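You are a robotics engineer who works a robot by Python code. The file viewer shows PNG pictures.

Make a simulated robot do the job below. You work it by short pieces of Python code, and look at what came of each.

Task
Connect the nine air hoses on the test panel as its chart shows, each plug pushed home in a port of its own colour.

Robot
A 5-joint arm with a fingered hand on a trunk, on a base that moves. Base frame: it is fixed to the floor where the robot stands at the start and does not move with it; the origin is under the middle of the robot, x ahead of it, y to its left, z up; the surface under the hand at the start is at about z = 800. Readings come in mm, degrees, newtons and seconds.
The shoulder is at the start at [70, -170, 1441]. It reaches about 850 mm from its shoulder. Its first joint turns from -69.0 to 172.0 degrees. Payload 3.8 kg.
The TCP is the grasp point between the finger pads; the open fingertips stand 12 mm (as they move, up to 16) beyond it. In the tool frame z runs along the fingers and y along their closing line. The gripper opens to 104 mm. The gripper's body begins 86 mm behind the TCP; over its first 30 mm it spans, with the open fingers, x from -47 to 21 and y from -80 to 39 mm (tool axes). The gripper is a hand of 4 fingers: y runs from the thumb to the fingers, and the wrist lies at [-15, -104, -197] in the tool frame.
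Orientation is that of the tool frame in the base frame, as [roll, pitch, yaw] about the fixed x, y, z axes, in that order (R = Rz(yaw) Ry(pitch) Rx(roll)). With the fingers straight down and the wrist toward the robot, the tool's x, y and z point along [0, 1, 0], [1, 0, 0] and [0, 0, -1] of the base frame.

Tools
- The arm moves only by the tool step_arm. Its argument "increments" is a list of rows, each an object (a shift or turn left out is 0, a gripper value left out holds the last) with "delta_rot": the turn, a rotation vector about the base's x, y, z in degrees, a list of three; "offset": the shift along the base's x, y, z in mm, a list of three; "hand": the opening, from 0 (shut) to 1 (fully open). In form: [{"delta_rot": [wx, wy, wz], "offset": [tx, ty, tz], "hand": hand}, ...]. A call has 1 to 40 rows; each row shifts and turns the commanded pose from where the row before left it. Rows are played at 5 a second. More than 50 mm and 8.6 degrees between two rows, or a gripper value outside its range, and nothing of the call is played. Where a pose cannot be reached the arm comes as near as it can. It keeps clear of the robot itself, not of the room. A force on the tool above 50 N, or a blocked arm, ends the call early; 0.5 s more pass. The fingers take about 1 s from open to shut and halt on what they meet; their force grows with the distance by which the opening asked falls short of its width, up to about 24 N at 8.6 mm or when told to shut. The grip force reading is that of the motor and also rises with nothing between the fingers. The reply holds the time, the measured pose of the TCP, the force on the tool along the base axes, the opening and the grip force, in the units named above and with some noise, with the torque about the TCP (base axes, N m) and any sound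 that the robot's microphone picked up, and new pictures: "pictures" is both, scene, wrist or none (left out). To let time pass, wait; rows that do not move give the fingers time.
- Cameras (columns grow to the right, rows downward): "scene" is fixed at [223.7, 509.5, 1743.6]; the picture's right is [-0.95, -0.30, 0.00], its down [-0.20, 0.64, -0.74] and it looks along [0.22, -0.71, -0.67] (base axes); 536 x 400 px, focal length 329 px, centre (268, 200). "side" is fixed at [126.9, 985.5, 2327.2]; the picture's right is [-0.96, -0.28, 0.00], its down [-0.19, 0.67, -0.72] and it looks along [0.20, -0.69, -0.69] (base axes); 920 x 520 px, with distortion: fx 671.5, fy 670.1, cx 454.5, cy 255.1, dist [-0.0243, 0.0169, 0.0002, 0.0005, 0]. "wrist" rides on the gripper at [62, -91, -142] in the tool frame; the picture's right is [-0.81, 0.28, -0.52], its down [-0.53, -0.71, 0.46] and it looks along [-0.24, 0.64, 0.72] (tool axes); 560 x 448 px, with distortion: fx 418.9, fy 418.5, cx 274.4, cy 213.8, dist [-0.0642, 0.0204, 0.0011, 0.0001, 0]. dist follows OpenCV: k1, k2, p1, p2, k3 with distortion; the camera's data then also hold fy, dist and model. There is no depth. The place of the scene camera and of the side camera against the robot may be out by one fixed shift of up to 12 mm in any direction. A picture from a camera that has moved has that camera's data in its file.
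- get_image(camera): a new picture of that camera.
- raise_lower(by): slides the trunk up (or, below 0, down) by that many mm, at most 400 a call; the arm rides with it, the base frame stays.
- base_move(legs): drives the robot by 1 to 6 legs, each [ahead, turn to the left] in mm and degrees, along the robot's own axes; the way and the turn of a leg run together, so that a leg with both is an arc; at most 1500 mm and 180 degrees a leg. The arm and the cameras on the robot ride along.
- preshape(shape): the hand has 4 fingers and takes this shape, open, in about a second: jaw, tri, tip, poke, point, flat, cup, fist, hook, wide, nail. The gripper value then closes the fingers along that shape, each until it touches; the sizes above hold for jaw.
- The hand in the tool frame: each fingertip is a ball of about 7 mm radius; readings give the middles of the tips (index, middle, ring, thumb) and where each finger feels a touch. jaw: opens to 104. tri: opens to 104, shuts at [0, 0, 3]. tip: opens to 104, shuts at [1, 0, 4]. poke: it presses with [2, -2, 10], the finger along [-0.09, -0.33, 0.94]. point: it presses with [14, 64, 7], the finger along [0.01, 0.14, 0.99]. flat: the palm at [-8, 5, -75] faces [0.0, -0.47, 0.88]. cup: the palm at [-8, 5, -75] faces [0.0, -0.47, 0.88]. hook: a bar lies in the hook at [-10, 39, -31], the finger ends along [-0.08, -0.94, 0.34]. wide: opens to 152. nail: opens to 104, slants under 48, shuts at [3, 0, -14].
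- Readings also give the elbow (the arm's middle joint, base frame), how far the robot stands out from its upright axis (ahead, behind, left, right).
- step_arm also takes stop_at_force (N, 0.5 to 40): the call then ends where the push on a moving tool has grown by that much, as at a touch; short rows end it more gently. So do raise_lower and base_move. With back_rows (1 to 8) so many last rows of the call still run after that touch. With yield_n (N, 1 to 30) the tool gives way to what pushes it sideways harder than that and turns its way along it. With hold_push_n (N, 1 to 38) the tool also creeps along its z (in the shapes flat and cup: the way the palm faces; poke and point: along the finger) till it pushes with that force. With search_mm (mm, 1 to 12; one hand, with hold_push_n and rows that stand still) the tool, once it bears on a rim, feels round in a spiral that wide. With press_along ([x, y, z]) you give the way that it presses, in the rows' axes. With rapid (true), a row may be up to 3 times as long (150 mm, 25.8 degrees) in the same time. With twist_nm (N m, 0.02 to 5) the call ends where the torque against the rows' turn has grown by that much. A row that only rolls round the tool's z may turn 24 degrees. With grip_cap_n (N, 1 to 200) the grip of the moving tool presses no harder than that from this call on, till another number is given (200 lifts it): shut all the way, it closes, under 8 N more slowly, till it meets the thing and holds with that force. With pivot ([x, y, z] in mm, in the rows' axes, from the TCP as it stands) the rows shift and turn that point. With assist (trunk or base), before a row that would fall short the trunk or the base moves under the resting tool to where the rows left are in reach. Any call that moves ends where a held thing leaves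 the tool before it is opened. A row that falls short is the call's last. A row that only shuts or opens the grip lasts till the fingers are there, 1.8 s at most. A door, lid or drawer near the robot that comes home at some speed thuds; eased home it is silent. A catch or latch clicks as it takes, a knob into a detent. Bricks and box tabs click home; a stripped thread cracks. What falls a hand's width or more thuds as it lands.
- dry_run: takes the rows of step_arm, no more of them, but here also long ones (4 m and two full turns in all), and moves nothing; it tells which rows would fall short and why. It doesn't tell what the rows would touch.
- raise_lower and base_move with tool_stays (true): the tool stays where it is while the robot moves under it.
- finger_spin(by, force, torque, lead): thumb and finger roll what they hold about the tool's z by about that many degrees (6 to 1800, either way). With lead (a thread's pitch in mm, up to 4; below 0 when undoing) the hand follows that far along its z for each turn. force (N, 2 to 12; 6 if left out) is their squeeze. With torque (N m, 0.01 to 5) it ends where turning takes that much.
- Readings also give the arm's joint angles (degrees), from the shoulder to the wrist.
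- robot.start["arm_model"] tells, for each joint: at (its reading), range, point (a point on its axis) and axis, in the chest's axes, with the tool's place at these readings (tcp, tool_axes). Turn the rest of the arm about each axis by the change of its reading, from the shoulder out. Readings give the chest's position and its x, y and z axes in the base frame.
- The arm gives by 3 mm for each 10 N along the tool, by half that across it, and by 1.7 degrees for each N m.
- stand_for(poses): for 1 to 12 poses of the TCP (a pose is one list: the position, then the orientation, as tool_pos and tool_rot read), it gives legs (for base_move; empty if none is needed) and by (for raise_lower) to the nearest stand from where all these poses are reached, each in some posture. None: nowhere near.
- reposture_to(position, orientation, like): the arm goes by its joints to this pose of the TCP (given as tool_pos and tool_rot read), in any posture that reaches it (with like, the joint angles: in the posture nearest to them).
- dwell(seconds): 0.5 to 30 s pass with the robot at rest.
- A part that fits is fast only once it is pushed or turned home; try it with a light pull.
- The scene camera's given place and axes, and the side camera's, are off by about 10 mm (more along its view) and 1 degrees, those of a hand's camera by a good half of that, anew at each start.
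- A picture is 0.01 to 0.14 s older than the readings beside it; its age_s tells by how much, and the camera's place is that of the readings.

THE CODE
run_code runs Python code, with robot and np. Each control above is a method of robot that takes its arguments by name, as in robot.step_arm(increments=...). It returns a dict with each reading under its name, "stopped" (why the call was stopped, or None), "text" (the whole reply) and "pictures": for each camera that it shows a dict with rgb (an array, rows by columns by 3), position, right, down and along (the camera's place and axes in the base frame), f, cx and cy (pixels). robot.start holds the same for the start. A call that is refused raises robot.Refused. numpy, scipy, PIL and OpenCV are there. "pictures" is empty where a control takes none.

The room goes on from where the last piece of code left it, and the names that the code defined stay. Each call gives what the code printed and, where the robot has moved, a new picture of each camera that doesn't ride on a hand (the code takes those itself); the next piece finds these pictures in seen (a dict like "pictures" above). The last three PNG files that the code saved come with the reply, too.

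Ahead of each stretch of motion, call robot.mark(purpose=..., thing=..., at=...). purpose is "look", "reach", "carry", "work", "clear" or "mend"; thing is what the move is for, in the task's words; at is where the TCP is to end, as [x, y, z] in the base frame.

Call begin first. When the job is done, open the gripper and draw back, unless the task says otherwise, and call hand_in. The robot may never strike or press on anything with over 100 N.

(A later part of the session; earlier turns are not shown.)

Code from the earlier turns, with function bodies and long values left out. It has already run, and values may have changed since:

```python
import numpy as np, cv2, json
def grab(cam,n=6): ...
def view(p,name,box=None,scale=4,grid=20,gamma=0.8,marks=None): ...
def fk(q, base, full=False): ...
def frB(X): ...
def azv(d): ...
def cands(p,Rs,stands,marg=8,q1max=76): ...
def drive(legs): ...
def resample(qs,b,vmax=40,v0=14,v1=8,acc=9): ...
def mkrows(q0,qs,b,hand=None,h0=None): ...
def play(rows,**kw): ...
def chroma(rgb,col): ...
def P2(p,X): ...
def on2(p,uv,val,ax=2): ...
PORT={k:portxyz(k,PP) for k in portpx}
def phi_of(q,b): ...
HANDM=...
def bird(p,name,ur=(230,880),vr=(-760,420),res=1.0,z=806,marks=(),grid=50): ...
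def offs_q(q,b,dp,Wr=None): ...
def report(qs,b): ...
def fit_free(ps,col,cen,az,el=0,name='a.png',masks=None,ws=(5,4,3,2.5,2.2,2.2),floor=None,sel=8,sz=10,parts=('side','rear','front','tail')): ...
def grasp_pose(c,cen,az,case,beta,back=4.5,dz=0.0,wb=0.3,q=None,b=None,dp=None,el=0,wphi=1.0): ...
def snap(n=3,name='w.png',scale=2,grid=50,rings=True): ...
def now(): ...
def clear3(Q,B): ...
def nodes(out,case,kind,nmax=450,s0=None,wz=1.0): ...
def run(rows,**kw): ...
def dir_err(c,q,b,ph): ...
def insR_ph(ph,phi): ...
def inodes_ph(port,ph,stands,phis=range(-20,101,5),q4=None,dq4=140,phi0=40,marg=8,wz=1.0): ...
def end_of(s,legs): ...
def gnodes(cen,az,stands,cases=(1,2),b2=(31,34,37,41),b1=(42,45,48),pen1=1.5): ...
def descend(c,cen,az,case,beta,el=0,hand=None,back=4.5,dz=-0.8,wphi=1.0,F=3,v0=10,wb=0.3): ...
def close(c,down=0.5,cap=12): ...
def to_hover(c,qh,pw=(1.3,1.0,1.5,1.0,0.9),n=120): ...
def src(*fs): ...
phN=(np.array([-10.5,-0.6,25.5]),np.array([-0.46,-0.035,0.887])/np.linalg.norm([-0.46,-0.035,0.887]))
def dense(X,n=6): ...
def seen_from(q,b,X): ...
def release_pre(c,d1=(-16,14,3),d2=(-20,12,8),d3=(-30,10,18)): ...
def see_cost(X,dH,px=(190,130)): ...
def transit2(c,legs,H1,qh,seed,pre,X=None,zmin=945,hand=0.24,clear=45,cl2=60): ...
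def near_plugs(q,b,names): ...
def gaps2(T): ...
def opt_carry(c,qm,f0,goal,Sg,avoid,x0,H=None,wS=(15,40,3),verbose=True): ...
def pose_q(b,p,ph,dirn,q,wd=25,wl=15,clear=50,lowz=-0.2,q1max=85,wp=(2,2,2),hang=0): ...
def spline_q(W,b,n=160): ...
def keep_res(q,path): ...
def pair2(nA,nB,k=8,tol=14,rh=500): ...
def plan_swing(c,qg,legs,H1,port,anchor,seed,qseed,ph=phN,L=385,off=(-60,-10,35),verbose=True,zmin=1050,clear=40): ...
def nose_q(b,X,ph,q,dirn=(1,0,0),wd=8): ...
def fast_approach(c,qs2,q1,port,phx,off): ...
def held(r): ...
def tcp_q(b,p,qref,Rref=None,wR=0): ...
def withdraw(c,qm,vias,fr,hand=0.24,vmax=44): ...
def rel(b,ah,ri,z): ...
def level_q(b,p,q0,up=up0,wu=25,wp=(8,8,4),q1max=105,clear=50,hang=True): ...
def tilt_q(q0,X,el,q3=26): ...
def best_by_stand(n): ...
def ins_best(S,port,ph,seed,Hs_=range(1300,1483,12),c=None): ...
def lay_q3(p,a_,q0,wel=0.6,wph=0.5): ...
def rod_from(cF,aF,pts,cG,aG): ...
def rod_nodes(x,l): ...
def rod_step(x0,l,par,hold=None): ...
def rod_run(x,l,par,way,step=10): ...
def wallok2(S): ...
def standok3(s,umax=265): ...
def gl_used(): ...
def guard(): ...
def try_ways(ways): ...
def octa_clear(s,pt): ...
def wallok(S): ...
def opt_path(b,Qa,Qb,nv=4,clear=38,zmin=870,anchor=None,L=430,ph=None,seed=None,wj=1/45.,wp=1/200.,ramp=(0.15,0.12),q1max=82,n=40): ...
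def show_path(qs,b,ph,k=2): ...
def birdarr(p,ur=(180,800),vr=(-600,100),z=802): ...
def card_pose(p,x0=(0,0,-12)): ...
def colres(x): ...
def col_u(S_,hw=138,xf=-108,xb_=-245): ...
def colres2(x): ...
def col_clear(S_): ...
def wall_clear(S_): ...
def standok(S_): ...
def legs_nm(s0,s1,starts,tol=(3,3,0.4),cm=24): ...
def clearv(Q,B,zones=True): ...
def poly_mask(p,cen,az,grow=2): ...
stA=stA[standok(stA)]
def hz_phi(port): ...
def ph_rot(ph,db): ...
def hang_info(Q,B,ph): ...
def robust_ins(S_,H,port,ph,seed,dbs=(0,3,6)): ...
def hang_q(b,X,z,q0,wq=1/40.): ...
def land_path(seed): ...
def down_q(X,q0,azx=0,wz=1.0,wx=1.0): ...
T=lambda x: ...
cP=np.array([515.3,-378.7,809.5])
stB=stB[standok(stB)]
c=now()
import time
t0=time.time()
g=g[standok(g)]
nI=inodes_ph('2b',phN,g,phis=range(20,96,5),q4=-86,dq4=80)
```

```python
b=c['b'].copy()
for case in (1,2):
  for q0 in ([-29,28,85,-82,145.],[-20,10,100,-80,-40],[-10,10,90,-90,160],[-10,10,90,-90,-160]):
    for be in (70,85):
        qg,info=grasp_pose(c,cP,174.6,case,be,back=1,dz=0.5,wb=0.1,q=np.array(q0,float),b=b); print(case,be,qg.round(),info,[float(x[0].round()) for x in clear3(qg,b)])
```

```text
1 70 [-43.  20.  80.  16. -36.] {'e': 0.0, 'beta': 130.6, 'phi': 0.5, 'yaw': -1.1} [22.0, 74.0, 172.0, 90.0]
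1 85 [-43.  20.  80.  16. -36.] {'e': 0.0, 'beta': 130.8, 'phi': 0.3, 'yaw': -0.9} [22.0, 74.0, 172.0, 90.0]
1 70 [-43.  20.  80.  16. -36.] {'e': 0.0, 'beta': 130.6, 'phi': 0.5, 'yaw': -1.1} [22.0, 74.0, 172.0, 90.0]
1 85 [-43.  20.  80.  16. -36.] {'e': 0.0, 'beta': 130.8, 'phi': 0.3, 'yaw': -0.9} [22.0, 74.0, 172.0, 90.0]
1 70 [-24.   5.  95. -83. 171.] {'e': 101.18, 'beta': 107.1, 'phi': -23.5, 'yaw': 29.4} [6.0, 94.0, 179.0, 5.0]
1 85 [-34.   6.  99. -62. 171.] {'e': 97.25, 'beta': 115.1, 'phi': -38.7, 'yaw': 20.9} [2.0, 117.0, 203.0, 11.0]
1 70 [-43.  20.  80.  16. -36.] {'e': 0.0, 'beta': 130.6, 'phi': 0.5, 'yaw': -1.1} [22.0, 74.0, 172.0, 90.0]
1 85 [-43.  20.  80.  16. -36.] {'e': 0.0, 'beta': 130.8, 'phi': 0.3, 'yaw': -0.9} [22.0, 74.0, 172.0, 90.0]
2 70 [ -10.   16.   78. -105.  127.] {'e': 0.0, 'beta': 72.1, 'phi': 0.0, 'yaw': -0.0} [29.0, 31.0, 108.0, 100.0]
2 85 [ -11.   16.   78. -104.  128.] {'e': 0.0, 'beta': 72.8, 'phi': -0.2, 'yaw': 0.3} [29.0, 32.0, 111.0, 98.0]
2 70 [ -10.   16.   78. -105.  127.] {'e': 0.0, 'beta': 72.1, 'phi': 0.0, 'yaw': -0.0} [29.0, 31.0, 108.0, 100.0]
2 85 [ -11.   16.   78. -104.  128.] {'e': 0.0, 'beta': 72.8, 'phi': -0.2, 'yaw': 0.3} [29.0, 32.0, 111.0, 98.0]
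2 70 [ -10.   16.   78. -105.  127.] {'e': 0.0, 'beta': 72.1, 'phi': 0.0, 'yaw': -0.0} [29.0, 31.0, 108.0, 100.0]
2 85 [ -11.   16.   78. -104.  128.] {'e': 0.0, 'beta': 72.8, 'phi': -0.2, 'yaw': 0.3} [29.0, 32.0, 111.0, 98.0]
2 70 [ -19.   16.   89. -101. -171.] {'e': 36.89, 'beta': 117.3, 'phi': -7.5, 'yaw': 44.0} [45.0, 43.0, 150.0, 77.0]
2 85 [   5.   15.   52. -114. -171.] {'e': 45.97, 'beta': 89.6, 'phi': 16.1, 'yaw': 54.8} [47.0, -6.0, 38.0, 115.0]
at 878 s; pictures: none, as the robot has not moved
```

```python
for H in (1466.6,1440,1400):
  b=np.r_[c['b'][:3],H]; print('H',H)
  for case,q0,be in ((2,[-10,16,78,-105,127.],72),(1,[-43,20,80,16,-36.],120)):
    qg,info=grasp_pose(c,cP,174.6,case,be,back=1,dz=0.5,wb=0.1,q=np.array(q0,float),b=b); print(case,qg.round(),info)
    dT=(c['dR']@fk(qg,b)[1]).T@azv(174.6); q=qg
    for p_ in ((470,-380,815,178),(400,-390,816,-170),(310,-408,816,-164),(333,-405,812,-164)):
        q=lay_q3(np.array(p_[:3],float),p_[3],q)
b=c['b'].copy()
```

```text
H 1466.6
2 [ -10.   16.   78. -105.  127.] {'e': 0.0, 'beta': 72.2, 'phi': 0.0, 'yaw': -0.0}
178 [ -18.   14.   87. -104.  126.] az 178.0 el 1.0 phi -3.0 tips z [813. 817.] nose z 816.0 [32.0, 66.0, 150.0, 68.0]
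-170 [-31.  12.  98. -96. 116.] az -170.0 el 4.0 phi -12.0 tips z [812. 820.] nose z 818.0 [28.0, 102.0, 200.0, 45.0]
-164 [-44.   9. 102. -86. 110.] az -165.0 el 6.0 phi -19.0 tips z [811. 822.] nose z 819.0 [24.0, 176.0, 215.0, 24.0]
-164 [-41.  10. 101. -87. 110.] az -165.0 el 6.0 phi -18.0 tips z [807. 818.] nose z 814.0 [21.0, 156.0, 210.0, 31.0]
1 [-43.  20.  80.  17. -38.] {'e': 0.0, 'beta': 131.6, 'phi': 0.0, 'yaw': -0.2}
178 [-48.  17.  82.  20. -45.] az 178.0 el -2.0 phi -2.0 tips z [814. 816.] nose z 814.0 [25.0, 119.0, 176.0, 69.0]
-170 [-53.   9.  82.  20. -69.] az -171.0 el -8.0 phi -15.0 tips z [812. 821.] nose z 813.0 [18.0, 185.0, 184.0, 28.0]
-164 [-59.   2.  78.  26. -86.] az -165.0 el -8.0 phi -23.0 tips z [810. 823.] nose z 813.0 [13.0, 273.0, 208.0, -10.0]
-164 [-57.   4.  78.  24. -83.] az -165.0 el -8.0 phi -22.0 tips z [806. 819.] nose z 809.0 [10.0, 250.0, 196.0, -1.0]
H 1440
2 [ -14.   17.   87. -109.  129.] {'e': 0.0, 'beta': 74.6, 'phi': 0.0, 'yaw': -0.0}
178 [ -22.   15.   96. -108.  128.] az 178.0 el 1.0 phi -3.0 tips z [813. 817.] nose z 816.0 [33.0, 69.0, 153.0, 67.0]
-170 [-34.  13. 105. -99. 118.] az -170.0 el 4.0 phi -12.0 tips z [812. 820.] nose z 818.0 [29.0, 109.0, 204.0, 51.0]
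-164 [-47.  10. 110. -88. 112.] az -165.0 el 7.0 phi -19.0 tips z [811. 822.] nose z 819.0 [24.0, 182.0, 215.0, 28.0]
-164 [-44.  11. 108. -89. 112.] az -164.0 el 6.0 phi -18.0 tips z [807. 818.] nose z 815.0 [21.0, 162.0, 209.0, 36.0]
1 [-47.  24.  89.  10. -32.] {'e': 0.0, 'beta': 128.4, 'phi': 0.0, 'yaw': -0.2}
178 [-52.  20.  91.  13. -40.] az 178.0 el -2.0 phi -1.0 tips z [814. 816.] nose z 814.0 [27.0, 117.0, 180.0, 88.0]
-170 [-58.  11.  92.  14. -66.] az -171.0 el -8.0 phi -14.0 tips z [812. 821.] nose z 813.0 [19.0, 184.0, 188.0, 42.0]
-164 [-64.   2.  88.  18. -83.] az -165.0 el -8.0 phi -23.0 tips z [810. 823.] nose z 813.0 [15.0, 272.0, 212.0, -5.0]
-164 [-62.   5.  89.  17. -81.] az -165.0 el -8.0 phi -22.0 tips z [806. 819.] nose z 808.0 [11.0, 249.0, 200.0, 6.0]
H 1400
2 [ -18.   19.   99. -114.  132.] {'e': 5.15, 'beta': 78.8, 'phi': -0.9, 'yaw': -0.5}
178 [ -26.   17.  108. -112.  131.] az 178.0 el 1.0 phi -4.0 tips z [813. 817.] nose z 815.0 [33.0, 80.0, 160.0, 72.0]
-170 [ -39.   15.  116. -102.  121.] az -170.0 el 5.0 phi -12.0 tips z [812. 820.] nose z 818.0 [29.0, 120.0, 202.0, 59.0]
-164 [-53.  11. 120. -89. 115.] az -164.0 el 8.0 phi -20.0 tips z [811. 822.] nose z 819.0 [25.0, 193.0, 215.0, 35.0]
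-164 [-50.  12. 119. -91. 115.] az -164.0 el 7.0 phi -18.0 tips z [807. 818.] nose z 815.0 [22.0, 174.0, 209.0, 42.0]
1 [-53.  31. 101.   1. -22.] {'e': 0.0, 'beta': 122.7, 'phi': 0.0, 'yaw': -0.0}
178 [-58.  27. 103.   5. -30.] az 178.0 el -1.0 phi -0.0 tips z [814. 816.] nose z 814.0 [29.0, 114.0, 188.0, 128.0]
-170 [-64.  16. 105.   5. -58.] az -171.0 el -9.0 phi -12.0 tips z [812. 820.] nose z 812.0 [22.0, 182.0, 194.0, 67.0]
-164 [-71.   3. 103.   7. -79.] az -165.0 el -9.0 phi -23.0 tips z [810. 823.] nose z 812.0 [16.0, 270.0, 217.0, 1.0]
-164 [-69.   6. 103.   6. -76.] az -165.0 el -9.0 phi -22.0 tips z [806. 819.] nose z 808.0 [13.0, 247.0, 205.0, 16.0]
at 878 s; pictures: none, as the robot has not moved
```

```python
sP=np.array([62,-216,49.6])
for H in (1466.6,):
  b=np.r_[sP,H]; print('H',H)
  for case,q0,be in ((2,[-18,26,77,-87,150.],85),(1,[-43,20,80,16,-36.],120)):
    qg,info=grasp_pose(c,cP,174.6,case,be,back=1,dz=0.5,wb=0.1,q=np.array(q0,float),b=b); print(case,qg.round(),info,[float(x[0].round()) for x in clear3(qg,b)])
    dT=(c['dR']@fk(qg,b)[1]).T@azv(174.6); q=qg
    for p_ in ((470,-380,815,178),(400,-390,816,-170),(310,-408,816,-164),(333,-405,812,-164)):
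        q=lay_q3(np.array(p_[:3],float),p_[3],q)
b=c['b'].copy()
w=snap(); 
```

```text
H 1466.6
2 [-19.  26.  78. -87. 150.] {'e': 0.0, 'beta': 98.0, 'phi': 0.1, 'yaw': -0.1} [31.0, 54.0, 159.0, 132.0]
178 [-27.  25.  88. -87. 150.] az 178.0 el 2.0 phi -2.0 tips z [814. 816.] nose z 816.0 [35.0, 94.0, 199.0, 116.0]
-170 [-40.  24.  97. -77. 144.] az -170.0 el 6.0 phi -9.0 tips z [813. 819.] nose z 819.0 [33.0, 152.0, 217.0, 108.0]
-164 [-51.  20. 102. -67. 139.] az -164.0 el 10.0 phi -15.0 tips z [812. 821.] nose z 820.0 [30.0, 227.0, 230.0, 86.0]
-164 [-48.  21. 100. -68. 139.] az -164.0 el 9.0 phi -14.0 tips z [808. 817.] nose z 816.0 [26.0, 206.0, 224.0, 93.0]
1 [-41.  34.  69.  20. -12.] {'e': 0.0, 'beta': 123.0, 'phi': 0.0, 'yaw': -0.0} [25.0, 71.0, 188.0, 164.0]
178 [-46.  33.  74.  21. -16.] az 178.0 el 1.0 phi 0.0 tips z [814. 816.] nose z 815.0 [30.0, 113.0, 196.0, 156.0]
-170 [-52.  27.  76.  25. -36.] az -171.0 el -6.0 phi -5.0 tips z [814. 818.] nose z 814.0 [27.0, 178.0, 196.0, 124.0]
-164 [-58.  18.  77.  27. -52.] az -165.0 el -8.0 phi -11.0 tips z [812. 820.] nose z 813.0 [23.0, 267.0, 208.0, 78.0]
-164 [-56.  20.  76.  26. -51.] az -165.0 el -8.0 phi -11.0 tips z [809. 816.] nose z 809.0 [19.0, 244.0, 199.0, 87.0]
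rings ['Ay'] [-0.11  0.64 -0.11  0.02  0.01  0.04] max res 0.0
at 878 s; pictures: w.png
```

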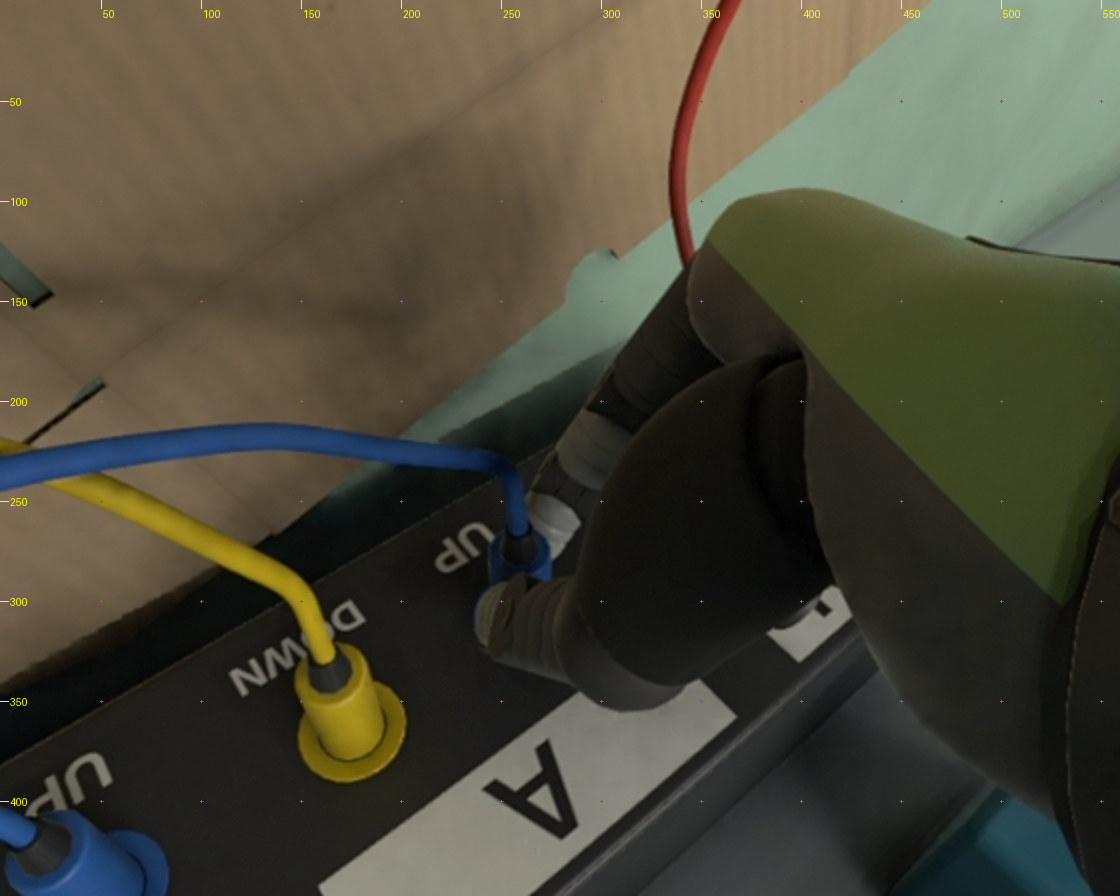

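```python
c=now(); b=c['b'].copy()
legs=legs_nm(c['b'],sP,[[(-76,-34),(-180,21),(172,23)]]); print(legs)
b1=np.r_[end_of(c['b'],legs),c['b'][3]]
qg,info=grasp_pose(c,cP,174.6,2,85,back=1,dz=0.5,wb=0.1,q=np.array([-19,26,78,-87,150.]),b=b1); print(qg.round(),info)
qh=offs_q(qg,b1,[0,0,35])
pre=release_pre(c,(-14,7,11),(-22,6,14),(-35,0,22))
rows,qm=transit2(c,legs,b1[3],qh,[-15,30,100,-80,110],pre,X=cP,zmin=960,hand=0.24)
print(len(rows))
```

```text
6.7 [(-74.0, -34.9), (-183.6, 21.55), (177.3, 22.92)] [  62.2 -216.1   49.6] col 45.0 wall 203.0
[(-74.0, -34.9), (-183.6, 21.55), (177.3, 22.92)]
[-19.  26.  78. -87. 150.] {'e': 0.0, 'beta': 98.0, 'phi': 0.1, 'yaw': -0.1}
mid [ -27.   26.  124. -104.  110.] clear 73.0 121.0 hand [ 553. -338.  960.] [ 320. -529.  960.] [ 459. -242.  960.] seen [301. 202. 379.]
rows 31 env [-21 -14 -13  -6   5   7   9  12  17  23  27  26  26  28  31  36  42  49  57  60  61  62  64  66  68  70  72  73  74  75  75] self 106.0
  path [[747, -291, 876], [670, -283, 925], [645, -302, 927], [625, -313, 930], [606, -319, 937], [588, -323, 944], [568, -329, 952], [555, -336, 959]] [ 553. -338.  960.]
every row is in reach
32
at 878 s; pictures: scene, side
```

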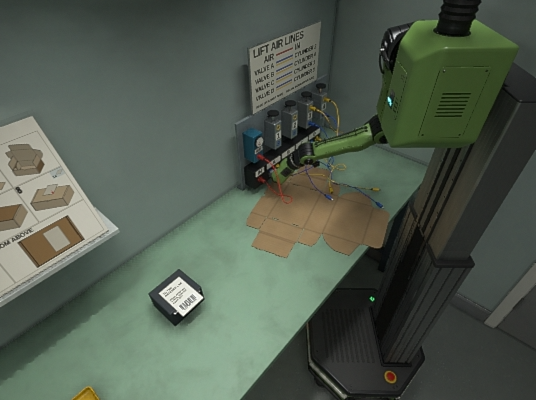

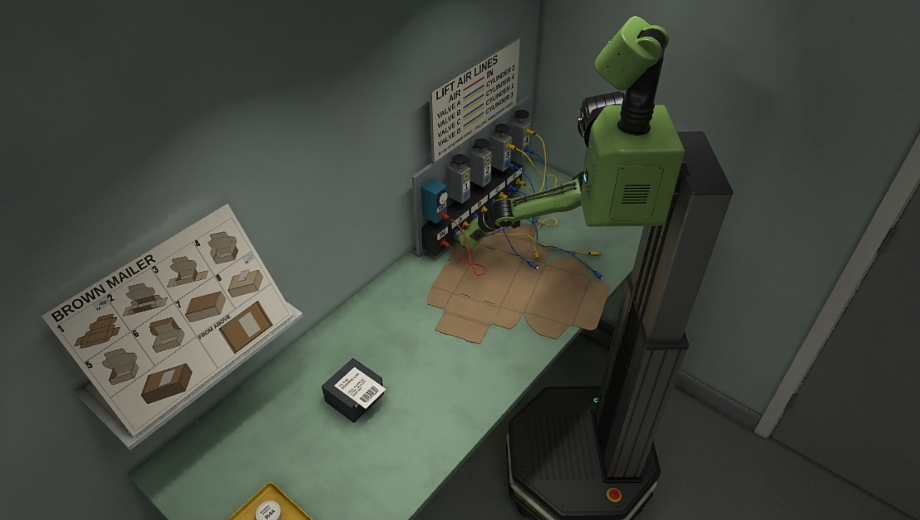

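```python
robot.mark(purpose='clear',thing='blue plug in valve A UP',at=list(frB(fk(qm,b)[0])))
r=play(rows[:5],stop_at_force=4,grip_cap_n=12)
if r['stopped'] is None:
    r=play(rows[5:])
w=snap()
```

```text
t 883.1 stopped: None | p [ 688.2 -281.3  910.9] q [-22.2  22.3 100.6 -38.3 -72. ] b [ 163.  -246.8   40.  1466.4] | F [-0.6  1.1  0.8] w 24.7 g 0.0 | fk err [ 0.3 -0.9  0. ] [-0.1  0.1  0.1]
    {"joints allow a turn about the tool's z of": [0.0, 0.0]}
t 888.8 stopped: None | p [ 549.5 -338.2  959.6] q [ -27.9   25.8  124.8 -103.5  110.7] b [ 163.2 -246.7   40.  1466.4] | F [-0.2 -0.3  0.2] w 24.7 g 0.2 | fk err [ 1.3 -0.4  0. ] [0.  0.  0.1]
    {"joints allow a turn about the tool's z of": [0.0, 0.0]}
rings ['Ay'] [ 0.17  0.03  0.12 -0.   -0.03  0.01] max res 0.0
at 889 s; pictures: scene, side, w.png
```

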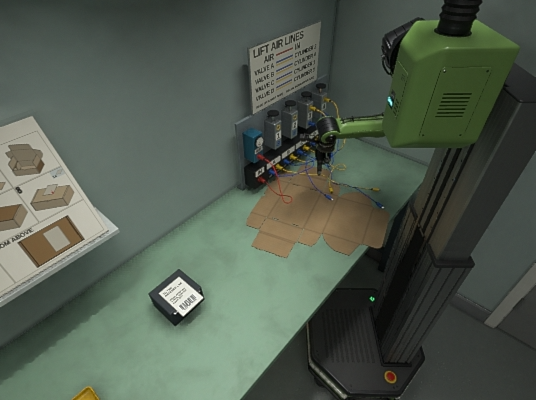

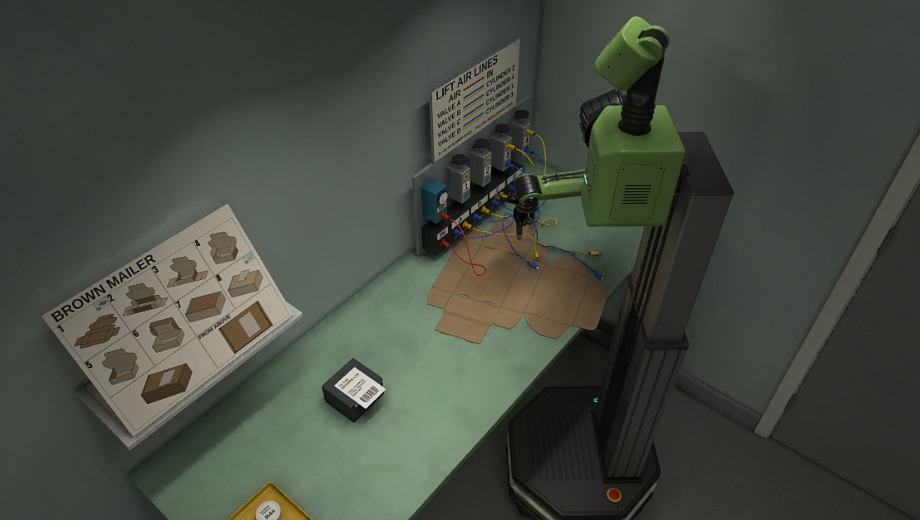

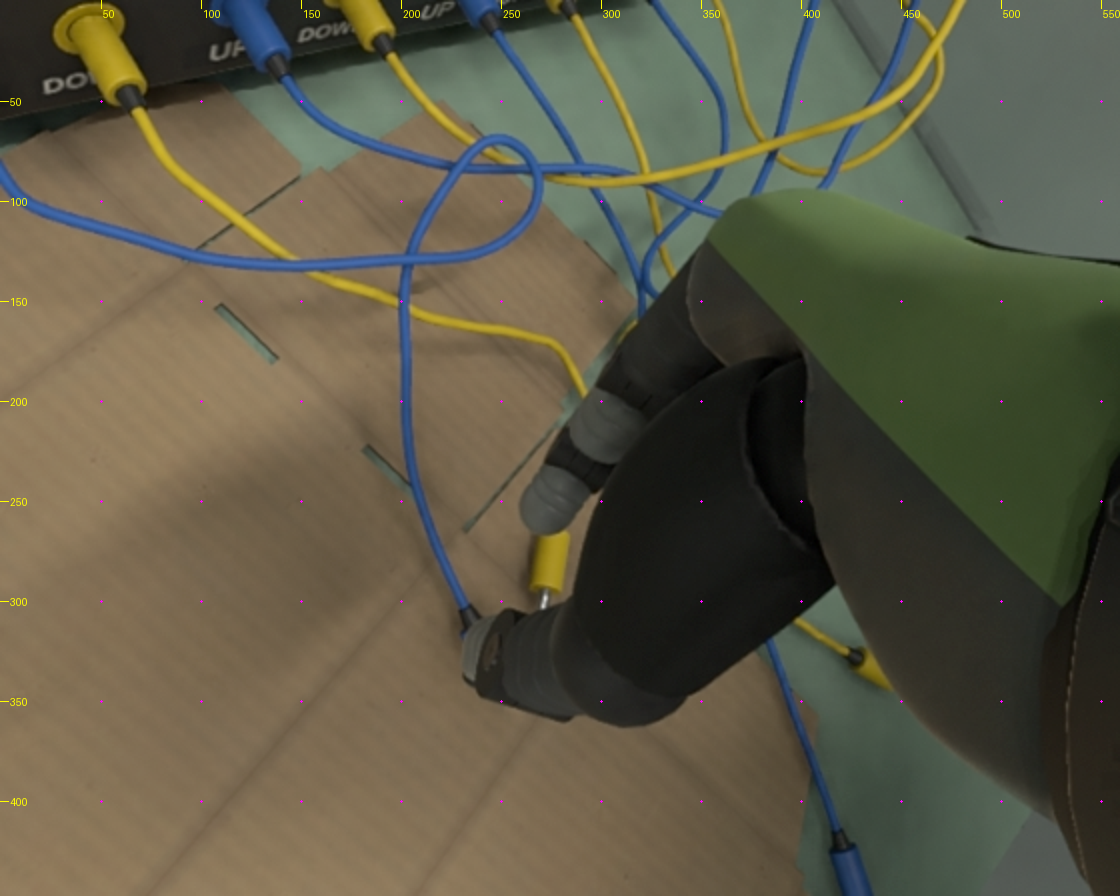

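```python
wA=w
c=now(); legs=legs_nm(c['b'],sP,[legs]); 
robot.mark(purpose='reach',thing='free plug of the valve A blue hose',at=list(frB(cP)))
r=drive(legs); print(r['text'][:200] if r['stopped'] else '')
w0=snap(); c=now(); print(c['b'])
```

```text
6.6 [(-76.8, -34.33), (-178.8, 21.95), (178.9, 21.94)] [  62.2 -216.1   49.6] col 48.0 wall 201.0
t 893.6 stopped: None | p [ 459.5 -242.6  959.4] q [ -28.    25.8  124.9 -103.6  110.6] b [  66.5 -212.2   49.3 1466.3] | F [ 0.6  0.5 -0.1] w 24.7 g 0.0 | fk err [-0.9 -2.  -0.2] [-0.   0.1 -0. ]

[  66.521 -212.172   49.317 1466.3  ]
at 894 s; pictures: scene, side, w.png
```

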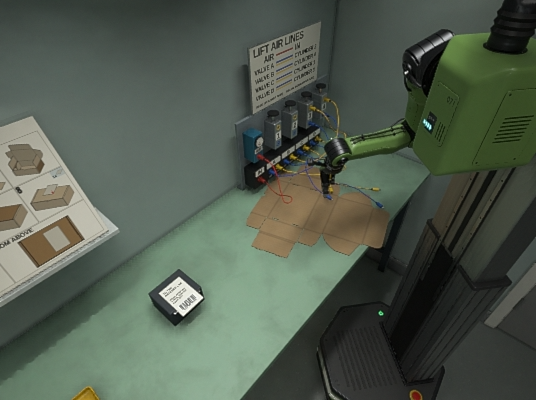

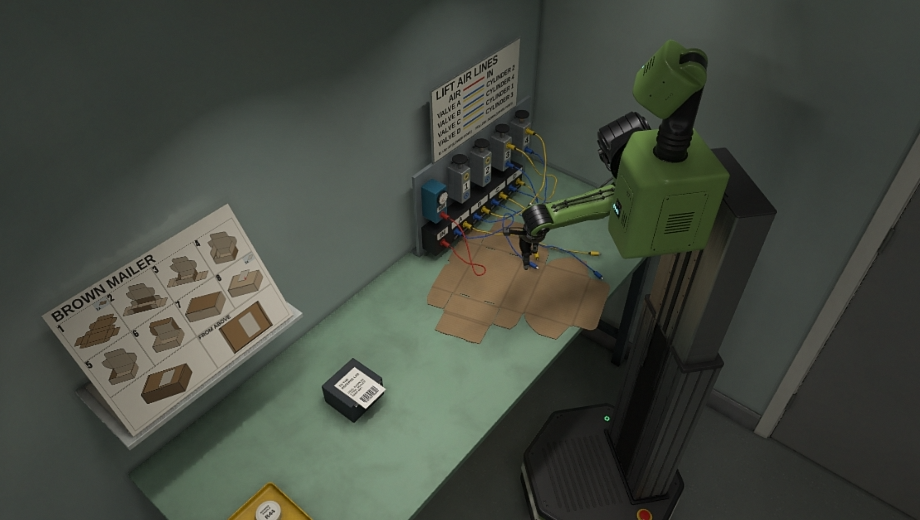

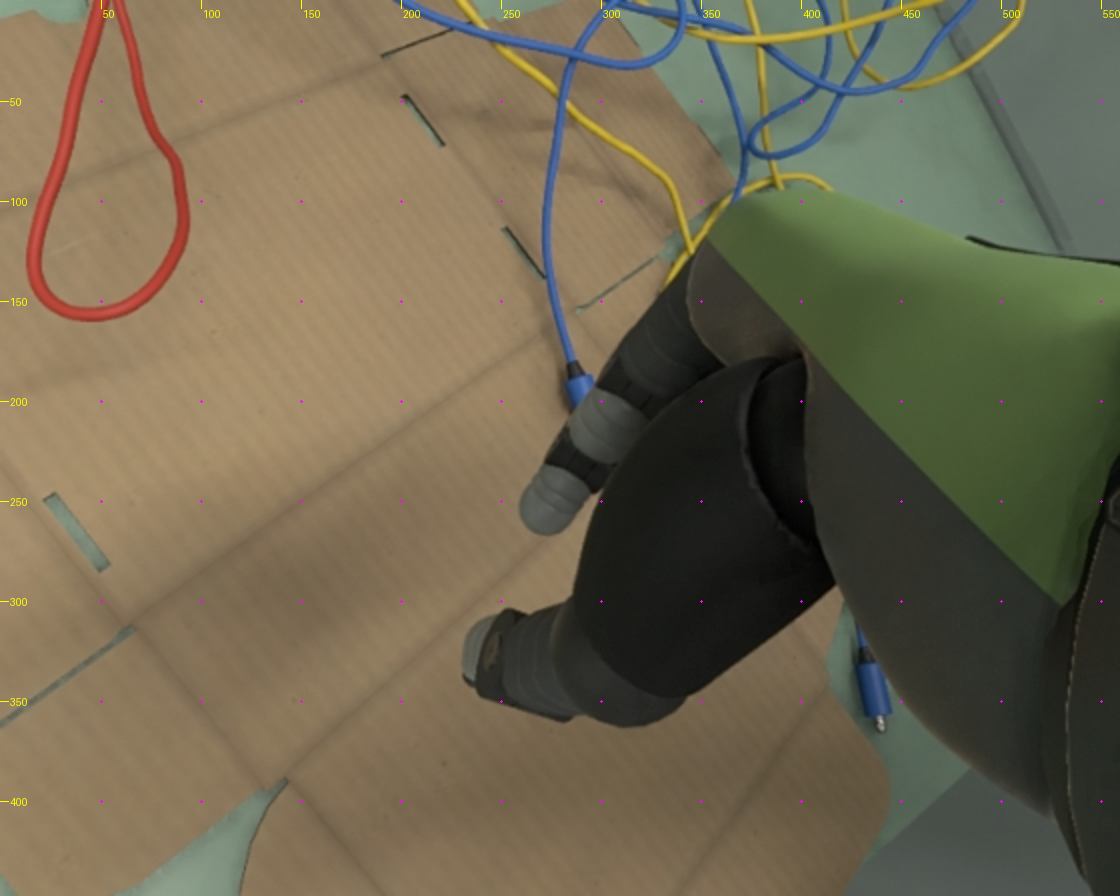

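```python
print(P2(w0,cP),P2(w0,cP-azv(174.6)*13), on2(w0,(288,187),809.5))
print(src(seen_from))
b=c['b'].copy()
qg,info=grasp_pose(c,cP,174.6,2,85,back=1,dz=0.5,wb=0.1,q=np.array([-19,26,78,-87,150.]),b=b); print(qg.round(),info)
for off in ([0,0,35],[0,0,25],[0,-10,30],[10,-15,30],[0,10,30],[0,-20,40],[-10,-15,35],[20,-20,35]):
    q=offs_q(qg,b,off); print(off,seen_from(q,b,cP+azv(174.6)*13),seen_from(q,b,cP-azv(174.6)*13))
```

```text
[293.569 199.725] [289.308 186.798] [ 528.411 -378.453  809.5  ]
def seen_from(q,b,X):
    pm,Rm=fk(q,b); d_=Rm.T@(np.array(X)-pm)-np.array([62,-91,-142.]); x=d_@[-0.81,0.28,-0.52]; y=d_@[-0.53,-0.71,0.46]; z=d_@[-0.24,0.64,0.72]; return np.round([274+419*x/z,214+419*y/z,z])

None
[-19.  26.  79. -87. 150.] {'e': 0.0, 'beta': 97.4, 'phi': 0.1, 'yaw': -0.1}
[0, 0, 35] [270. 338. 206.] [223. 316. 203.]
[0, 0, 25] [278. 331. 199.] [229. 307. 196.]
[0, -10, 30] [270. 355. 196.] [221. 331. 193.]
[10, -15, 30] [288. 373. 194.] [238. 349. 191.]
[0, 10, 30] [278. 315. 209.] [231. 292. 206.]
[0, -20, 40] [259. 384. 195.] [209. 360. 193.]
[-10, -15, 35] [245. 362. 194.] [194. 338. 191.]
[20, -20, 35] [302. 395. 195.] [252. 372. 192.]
at 894 s; pictures: none, as the robot has not moved
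```

```python
qh=offs_q(qg,b,[-20,18,34]); print(seen_from(qh,b,cP+azv(174.6)*13),seen_from(qh,b,cP-azv(174.6)*13))
qs=resample(to_hover(c,qh,pw=(1,1,1.2,1,0.9)),b,vmax=40,v0=10,v1=6); report(qs,b)
r=run(mkrows(c['q'],qs,b,hand=0.19))
w=snap(); c=now()
cen,az,el=fit_free([w],'b' if 'b' in ['b'] and False else 'blue',cP,174.6,masks=[HANDM],floor=802.5,sel=2) if True else (0,0,0)
```

```text
[242. 289. 213.] [196. 266. 210.]
rows 11 env [104  99  92  86  84  71  54  41  31  26  24] self 120.0
  path [[462, -241, 958], [467, -243, 953], [472, -248, 944], [480, -259, 929], [486, -274, 912], [491, -292, 895], [495, -313, 878], [496, -332, 865], [496, -347, 855], [496, -356, 850], [496, -360, 848]] [ 496. -360.  848.]
t 896.1 stopped: None | p [ 494.2 -362.3  847.2] q [-23.1  25.7  90.7 -95.6 151.6] b [  65.5 -214.4   49.3 1466.8] | F [ 0.1 -0.2  0.2] w 19.6 g 0.1 | fk err [ 0.2 -0.1  0.1] [ 0.1 -0.  -0. ]
    {"joints allow a turn about the tool's z of": [0.0, 0.0]}
Traceback (most recent call last):
  File "code542", line 5, in <module>
    cen,az,el=fit_free([w],'b' if 'b' in ['b'] and False else 'blue',cP,174.6,masks=[HANDM],floor=802.5,sel=2) if True else (0,0,0)
              ~~~~~~~~^^^^^^^^^^^^^^^^^^^^^^^^^^^^^^^^^^^^^^^^^^^^^^^^^^^^^^^^^^^^^^^^^^^^^^^^^^^^^^^^^^^^^^^^
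  File "code67", line 30, in fit_free
    ob=[find_edges(p,col,*mod(x,i),wv,masks[i]) for i,p in enumerate(ps)]
        ~~~~~~~~~~^^^^^^^^^^^^^^^^^^^^^^^^^^^^^
TypeError: 'NoneType' object is not subscriptable
at 896 s; pictures: scene, side, w.png
```

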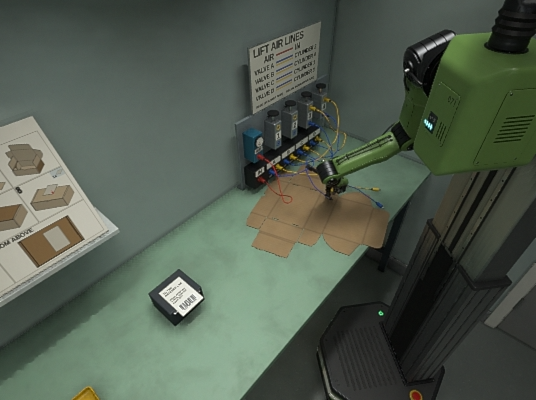

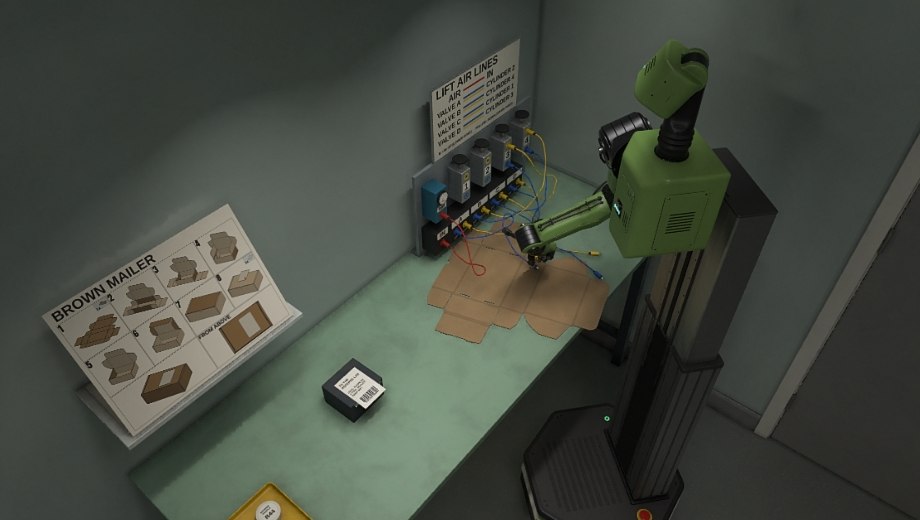

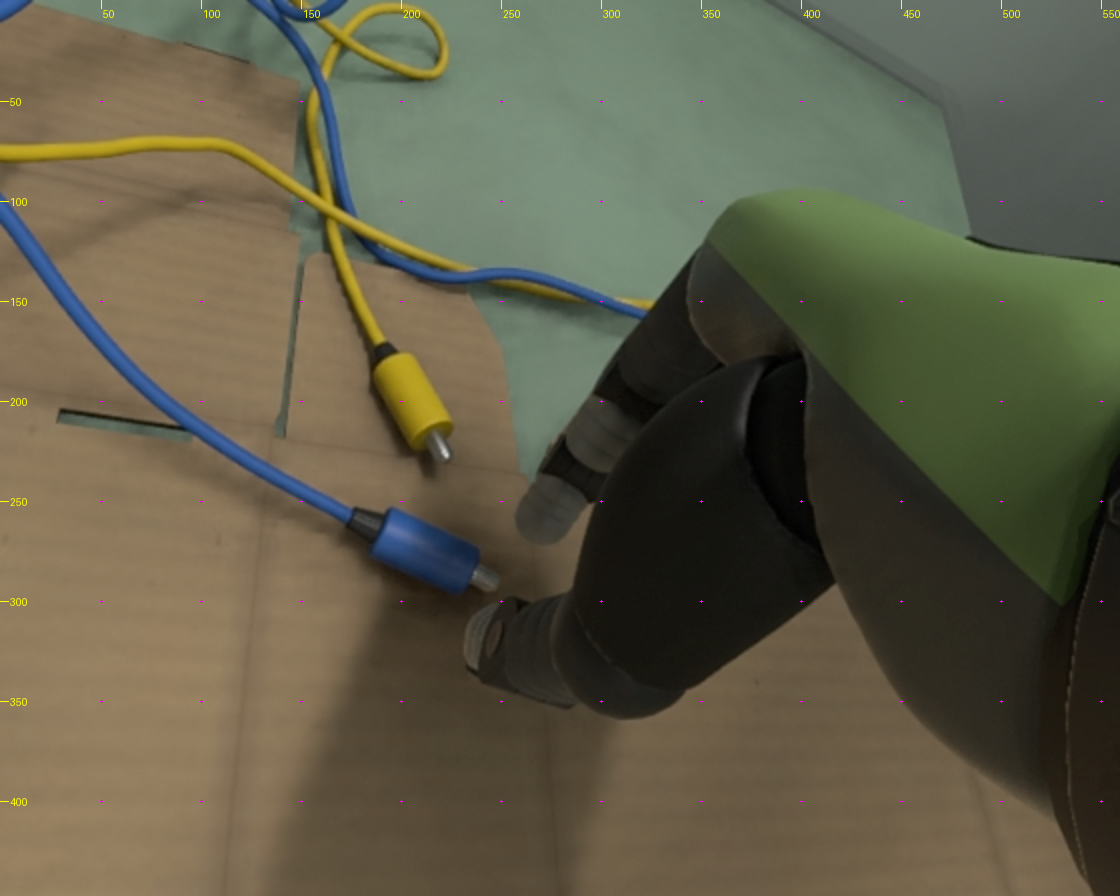

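```python
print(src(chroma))
A_=on2(w,(191,262),809.5); B_=on2(w,(235,285),809.5); print(A_,B_,np.linalg.norm(A_-B_))
cen0=(A_+B_)/2; az0=np.degrees(np.arctan2(*(B_-A_)[[1,0]])); print(cen0,az0)
```

```text
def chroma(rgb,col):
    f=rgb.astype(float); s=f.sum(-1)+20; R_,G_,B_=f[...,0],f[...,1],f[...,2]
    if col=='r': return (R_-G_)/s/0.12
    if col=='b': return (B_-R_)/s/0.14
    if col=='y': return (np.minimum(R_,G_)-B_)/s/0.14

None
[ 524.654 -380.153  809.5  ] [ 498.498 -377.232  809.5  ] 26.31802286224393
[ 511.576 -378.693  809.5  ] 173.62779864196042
at 896 s; pictures: none, as the robot has not moved
```

```python
cen,az,el=fit_free([w],'b',cen0,az0,masks=[HANDM],floor=802.5,sel=2)
print(on2(w,(221,227),809.5))
```

```text
free fit [ 511.9 -377.4  809.8  177.5   -1.    -0. ] n [101] rms 0.67
[ 515.804 -408.51   809.5  ]
at 896 s; pictures: a.png
```

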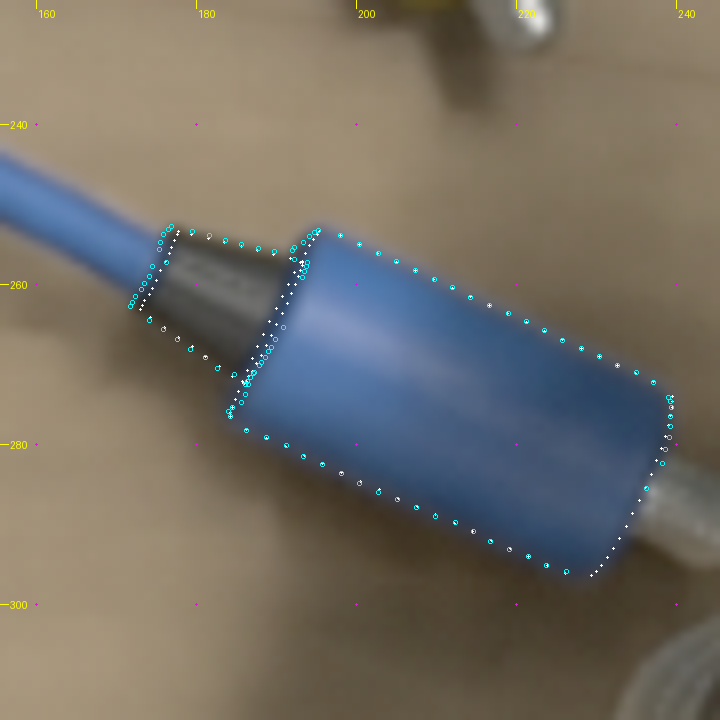

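```python
robot.mark(purpose='reach',thing='free plug of the valve A blue hose',at=list(frB(cen)))
c,w=descend(c,cen,az,2,90,back=1,dz=0.5,F=2.5,wb=0.1)
view(w,'a.png',(160,200,340,380),5)
```

```text
{'e': 0.0, 'beta': 95.5, 'phi': 0.1, 'yaw': -0.0} [30.0, 57.0, 160.0, 129.0]
t 898.8 stopped: stopped in row 6: the force on the tool changed by as much as was asked; the commanded pose now lies on the row's line, as far along as the tool got | p [ 512.3 -377.   815.2] q [-19.2  26.   79.3 -87.8 145.9] b [  65.5 -214.5   49.3 1466.8] | F [ 0.2 -0.1  1. ] w 20.5 g 0.0 | fk err [-0.8 -0.  -0.3] [ 0.   0.1 -0. ]
    {'touch': [None, None, None, [-4.6, -19.0, 10.3]], "joints allow a turn about the tool's z of": [0.0, 0.0], 'stopped in row 6': "the force on the tool changed by as much as was asked; the commanded pose now lies on the row's line, as far along as the tool got"}
at 899 s; pictures: scene, side, a.png
```

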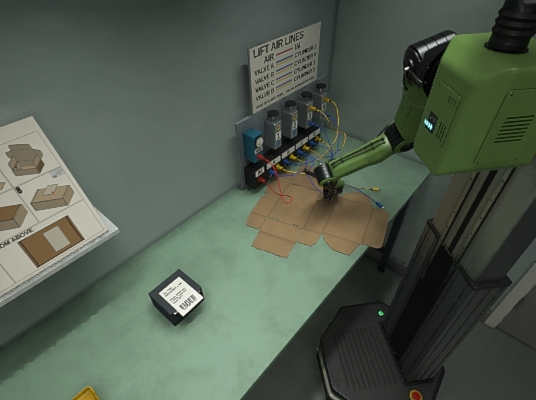

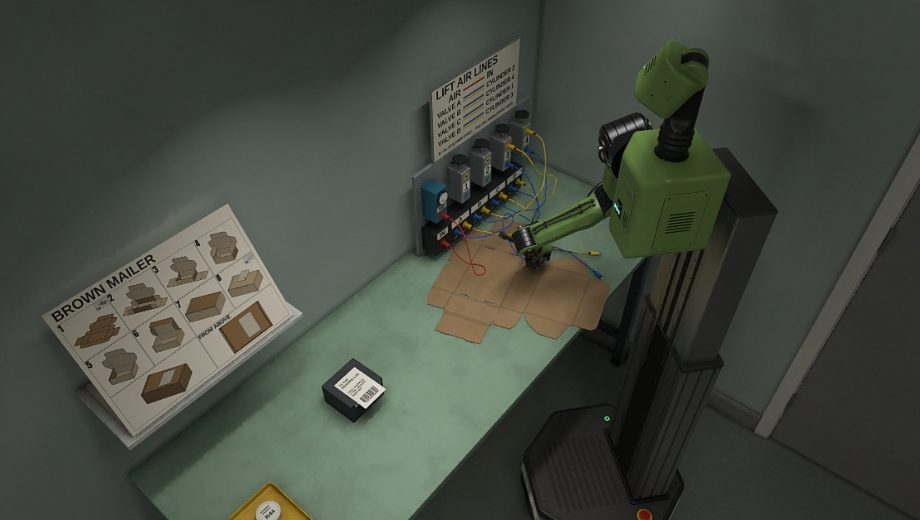

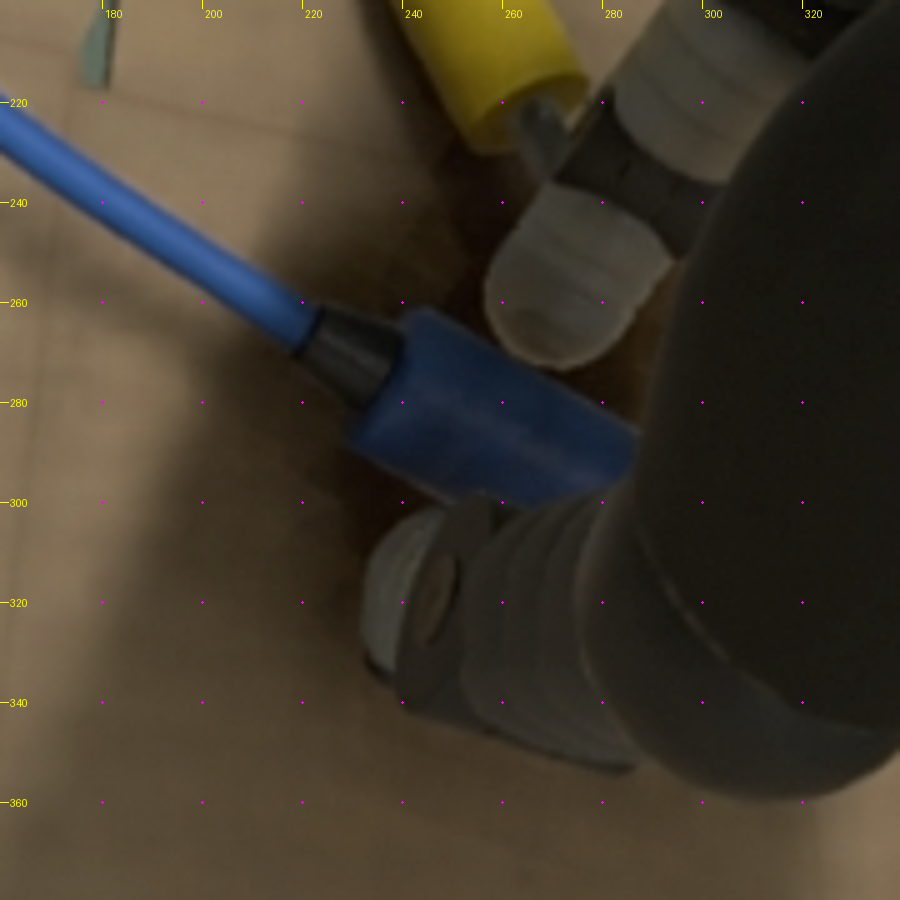

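```python
c,w=close(c,down=0.0,cap=10)
view(w,'a.png',(160,200,340,380),5)
b=c['b'].copy(); dT=c['Rt'].T@azv(az); print(dT)
q=c['q']; W=[q]
for p_ in ((500,-377,816,178),(460,-381,818,-179),(400,-390,818,-171),(345,-401,818,-165),(310,-408,818,-164),(333,-405,813,-164)):
    q=lay_q3(np.array(p_[:3],float),p_[3],q); W.append(q)
print(PORT['Ab'],np.linalg.norm(np.array([310,-408,818])-PORT['Ab']))
```

```text
t 900.3 stopped: None | p [ 512.8 -378.2  815.1] q [-19.3  26.   79.3 -87.7 145.9] b [  65.6 -214.5   49.3 1466.8] | F [0.9 0.7 0.5] w 10.3 g 10.0 | fk err [ 0.1 -0.6 -0.1] [-0.1  0.1  0. ]
    {'mean force': [0.05, 0.12, 0.71], 'touch': [[0.8, 6.0, 4.4], None, None, [-0.6, -7.5, 2.9]], "joints allow a turn about the tool's z of": [0.0, 0.0]}
   tips [0.7, 11.2, 4.2] [0.0, -13.9, 3.7]
[-0.996 -0.004 -0.089]
178 [-22.  26.  83. -89. 147.] az 178.0 el 0.0 phi -0.0 tips z [815. 816.] nose z 816.0 [36.0, 69.0, 172.0, 124.0]
-179 [-29.  25.  90. -87. 146.] az -179.0 el 2.0 phi -2.0 tips z [817. 819.] nose z 819.0 [37.0, 103.0, 204.0, 114.0]
-171 [-39.  23.  97. -80. 142.] az -171.0 el 5.0 phi -8.0 tips z [815. 821.] nose z 820.0 [34.0, 154.0, 216.0, 105.0]
-165 [-47.  21. 101. -73. 138.] az -165.0 el 8.0 phi -12.0 tips z [814. 822.] nose z 821.0 [32.0, 197.0, 226.0, 94.0]
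-164 [-51.  19. 102. -69. 137.] az -164.0 el 9.0 phi -14.0 tips z [814. 823.] nose z 822.0 [31.0, 227.0, 230.0, 83.0]
-164 [-48.  20. 100. -70. 137.] az -164.0 el 8.0 phi -13.0 tips z [809. 817.] nose z 816.0 [26.0, 205.0, 223.0, 90.0]
[ 767.719 -294.633  871.114] 474.53110495870965
at 900 s; pictures: scene, side, a.png
```

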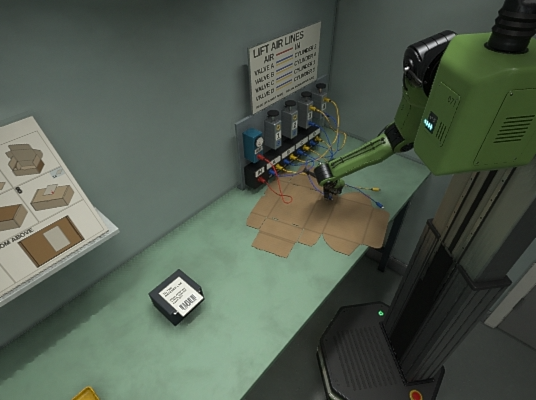

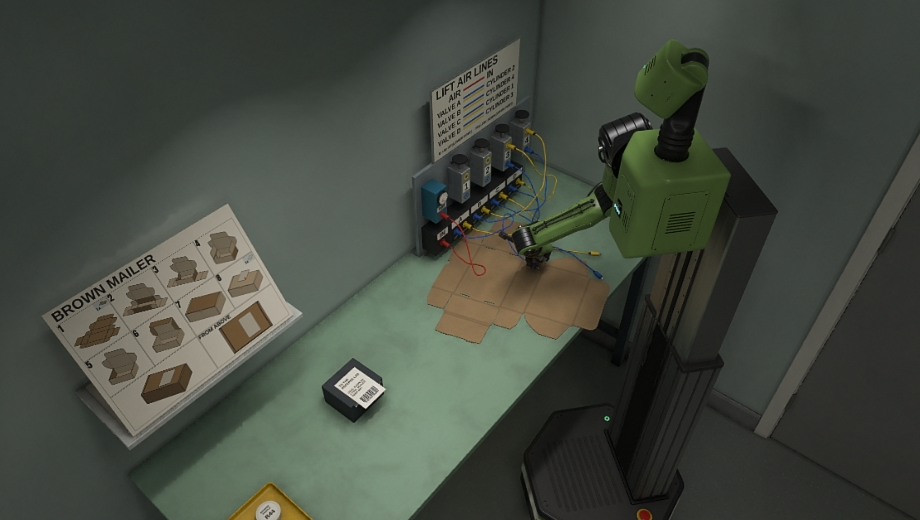

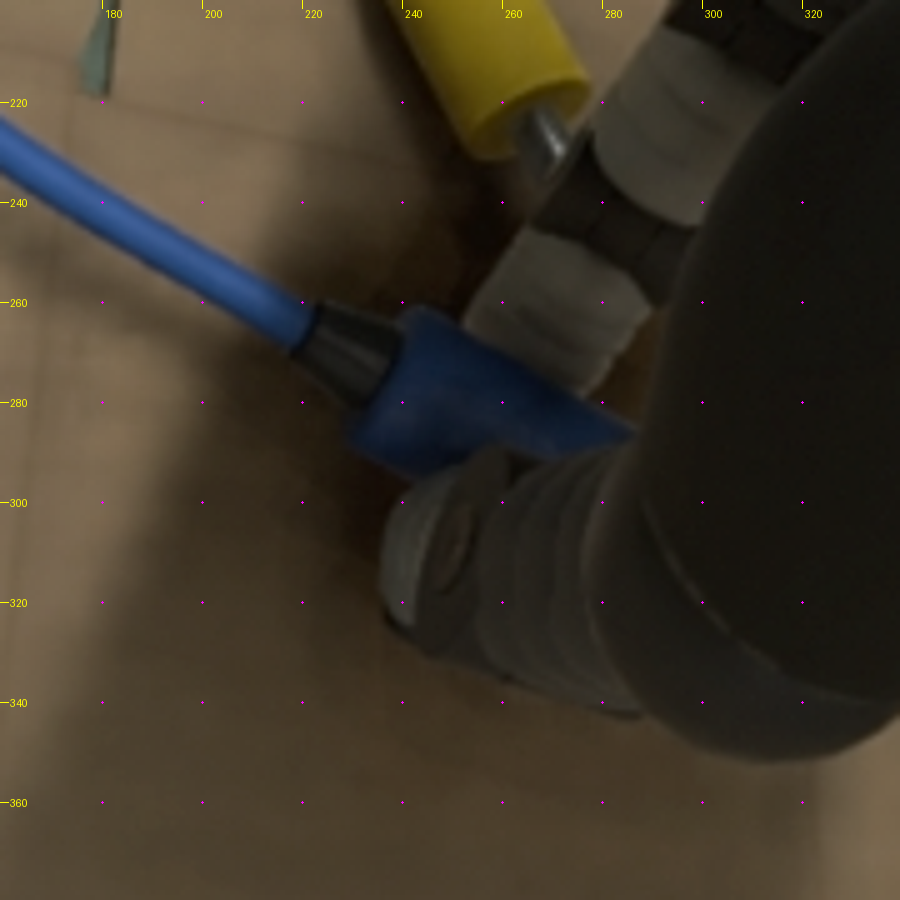

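```python
robot.mark(purpose='carry',thing='free plug of the valve A blue hose, to the front of the bench',at=list(frB([333,-405,816])))
path=spline_q(W[:6],b); qs=resample(path,b,vmax=20,v0=5,v1=4,acc=5); report(qs,b)
rows=mkrows(c['q'],qs,b); P_=np.array([fk(q,b)[0] for q in qs]); k=int(np.argmax(P_[:,0]<420)); print(k,len(rows))
r=play(rows[:k+1])
if held(r): r=play(rows[k+1:],stop_at_force=2.5)
w=snap(); c=now(); S=grab('side',6); bird(S,'c.png',ur=(250,800),vr=(-650,-150),res=0.6,z=812)
```

```text
rows 14 env [-7 -5 -3 -2 -2 -2 -2 -2 -2 -2 -2 -2 -2 -2] self 83.0
  path [[509, -377, 817], [487, -378, 821], [449, -383, 822], [411, -389, 822], [373, -396, 822], [336, -404, 822], [314, -408, 822]] [ 310. -409.  822.]
6 14
t 902.2 stopped: None | p [ 411.6 -387.3  823.1] q [-37.3  23.4  96.7 -81.2 143.6] b [  64.7 -215.    49.3 1466.5] | F [-0.8 -0.7 -0.6] w 10.3 g 9.9 | fk err [1.1 0.7 0.4] [-0.1  0.1 -0. ]
    {'touch': [[1.2, 7.1, 3.4], None, None, [-0.1, -8.4, 3.4]], "joints allow a turn about the tool's z of": [0.0, 0.0]}
t 906.8 stopped: None | p [ 311.6 -408.   822. ] q [-50.8  19.2 102.1 -68.9 137.2] b [  65.5 -213.9   49.3 1467. ] | F [2.3 0.1 0.6] w 10.4 g 10.2 | fk err [ 0.3 -0.1 -0.1] [-0.1  0.1  0.1]
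    {'touch': [[2.0, 6.3, 4.3], None, None, [0.3, -8.3, 2.7]], "joints allow a turn about the tool's z of": [0.0, 0.0]}
at 908 s; pictures: scene, side, w.png, c.png
```

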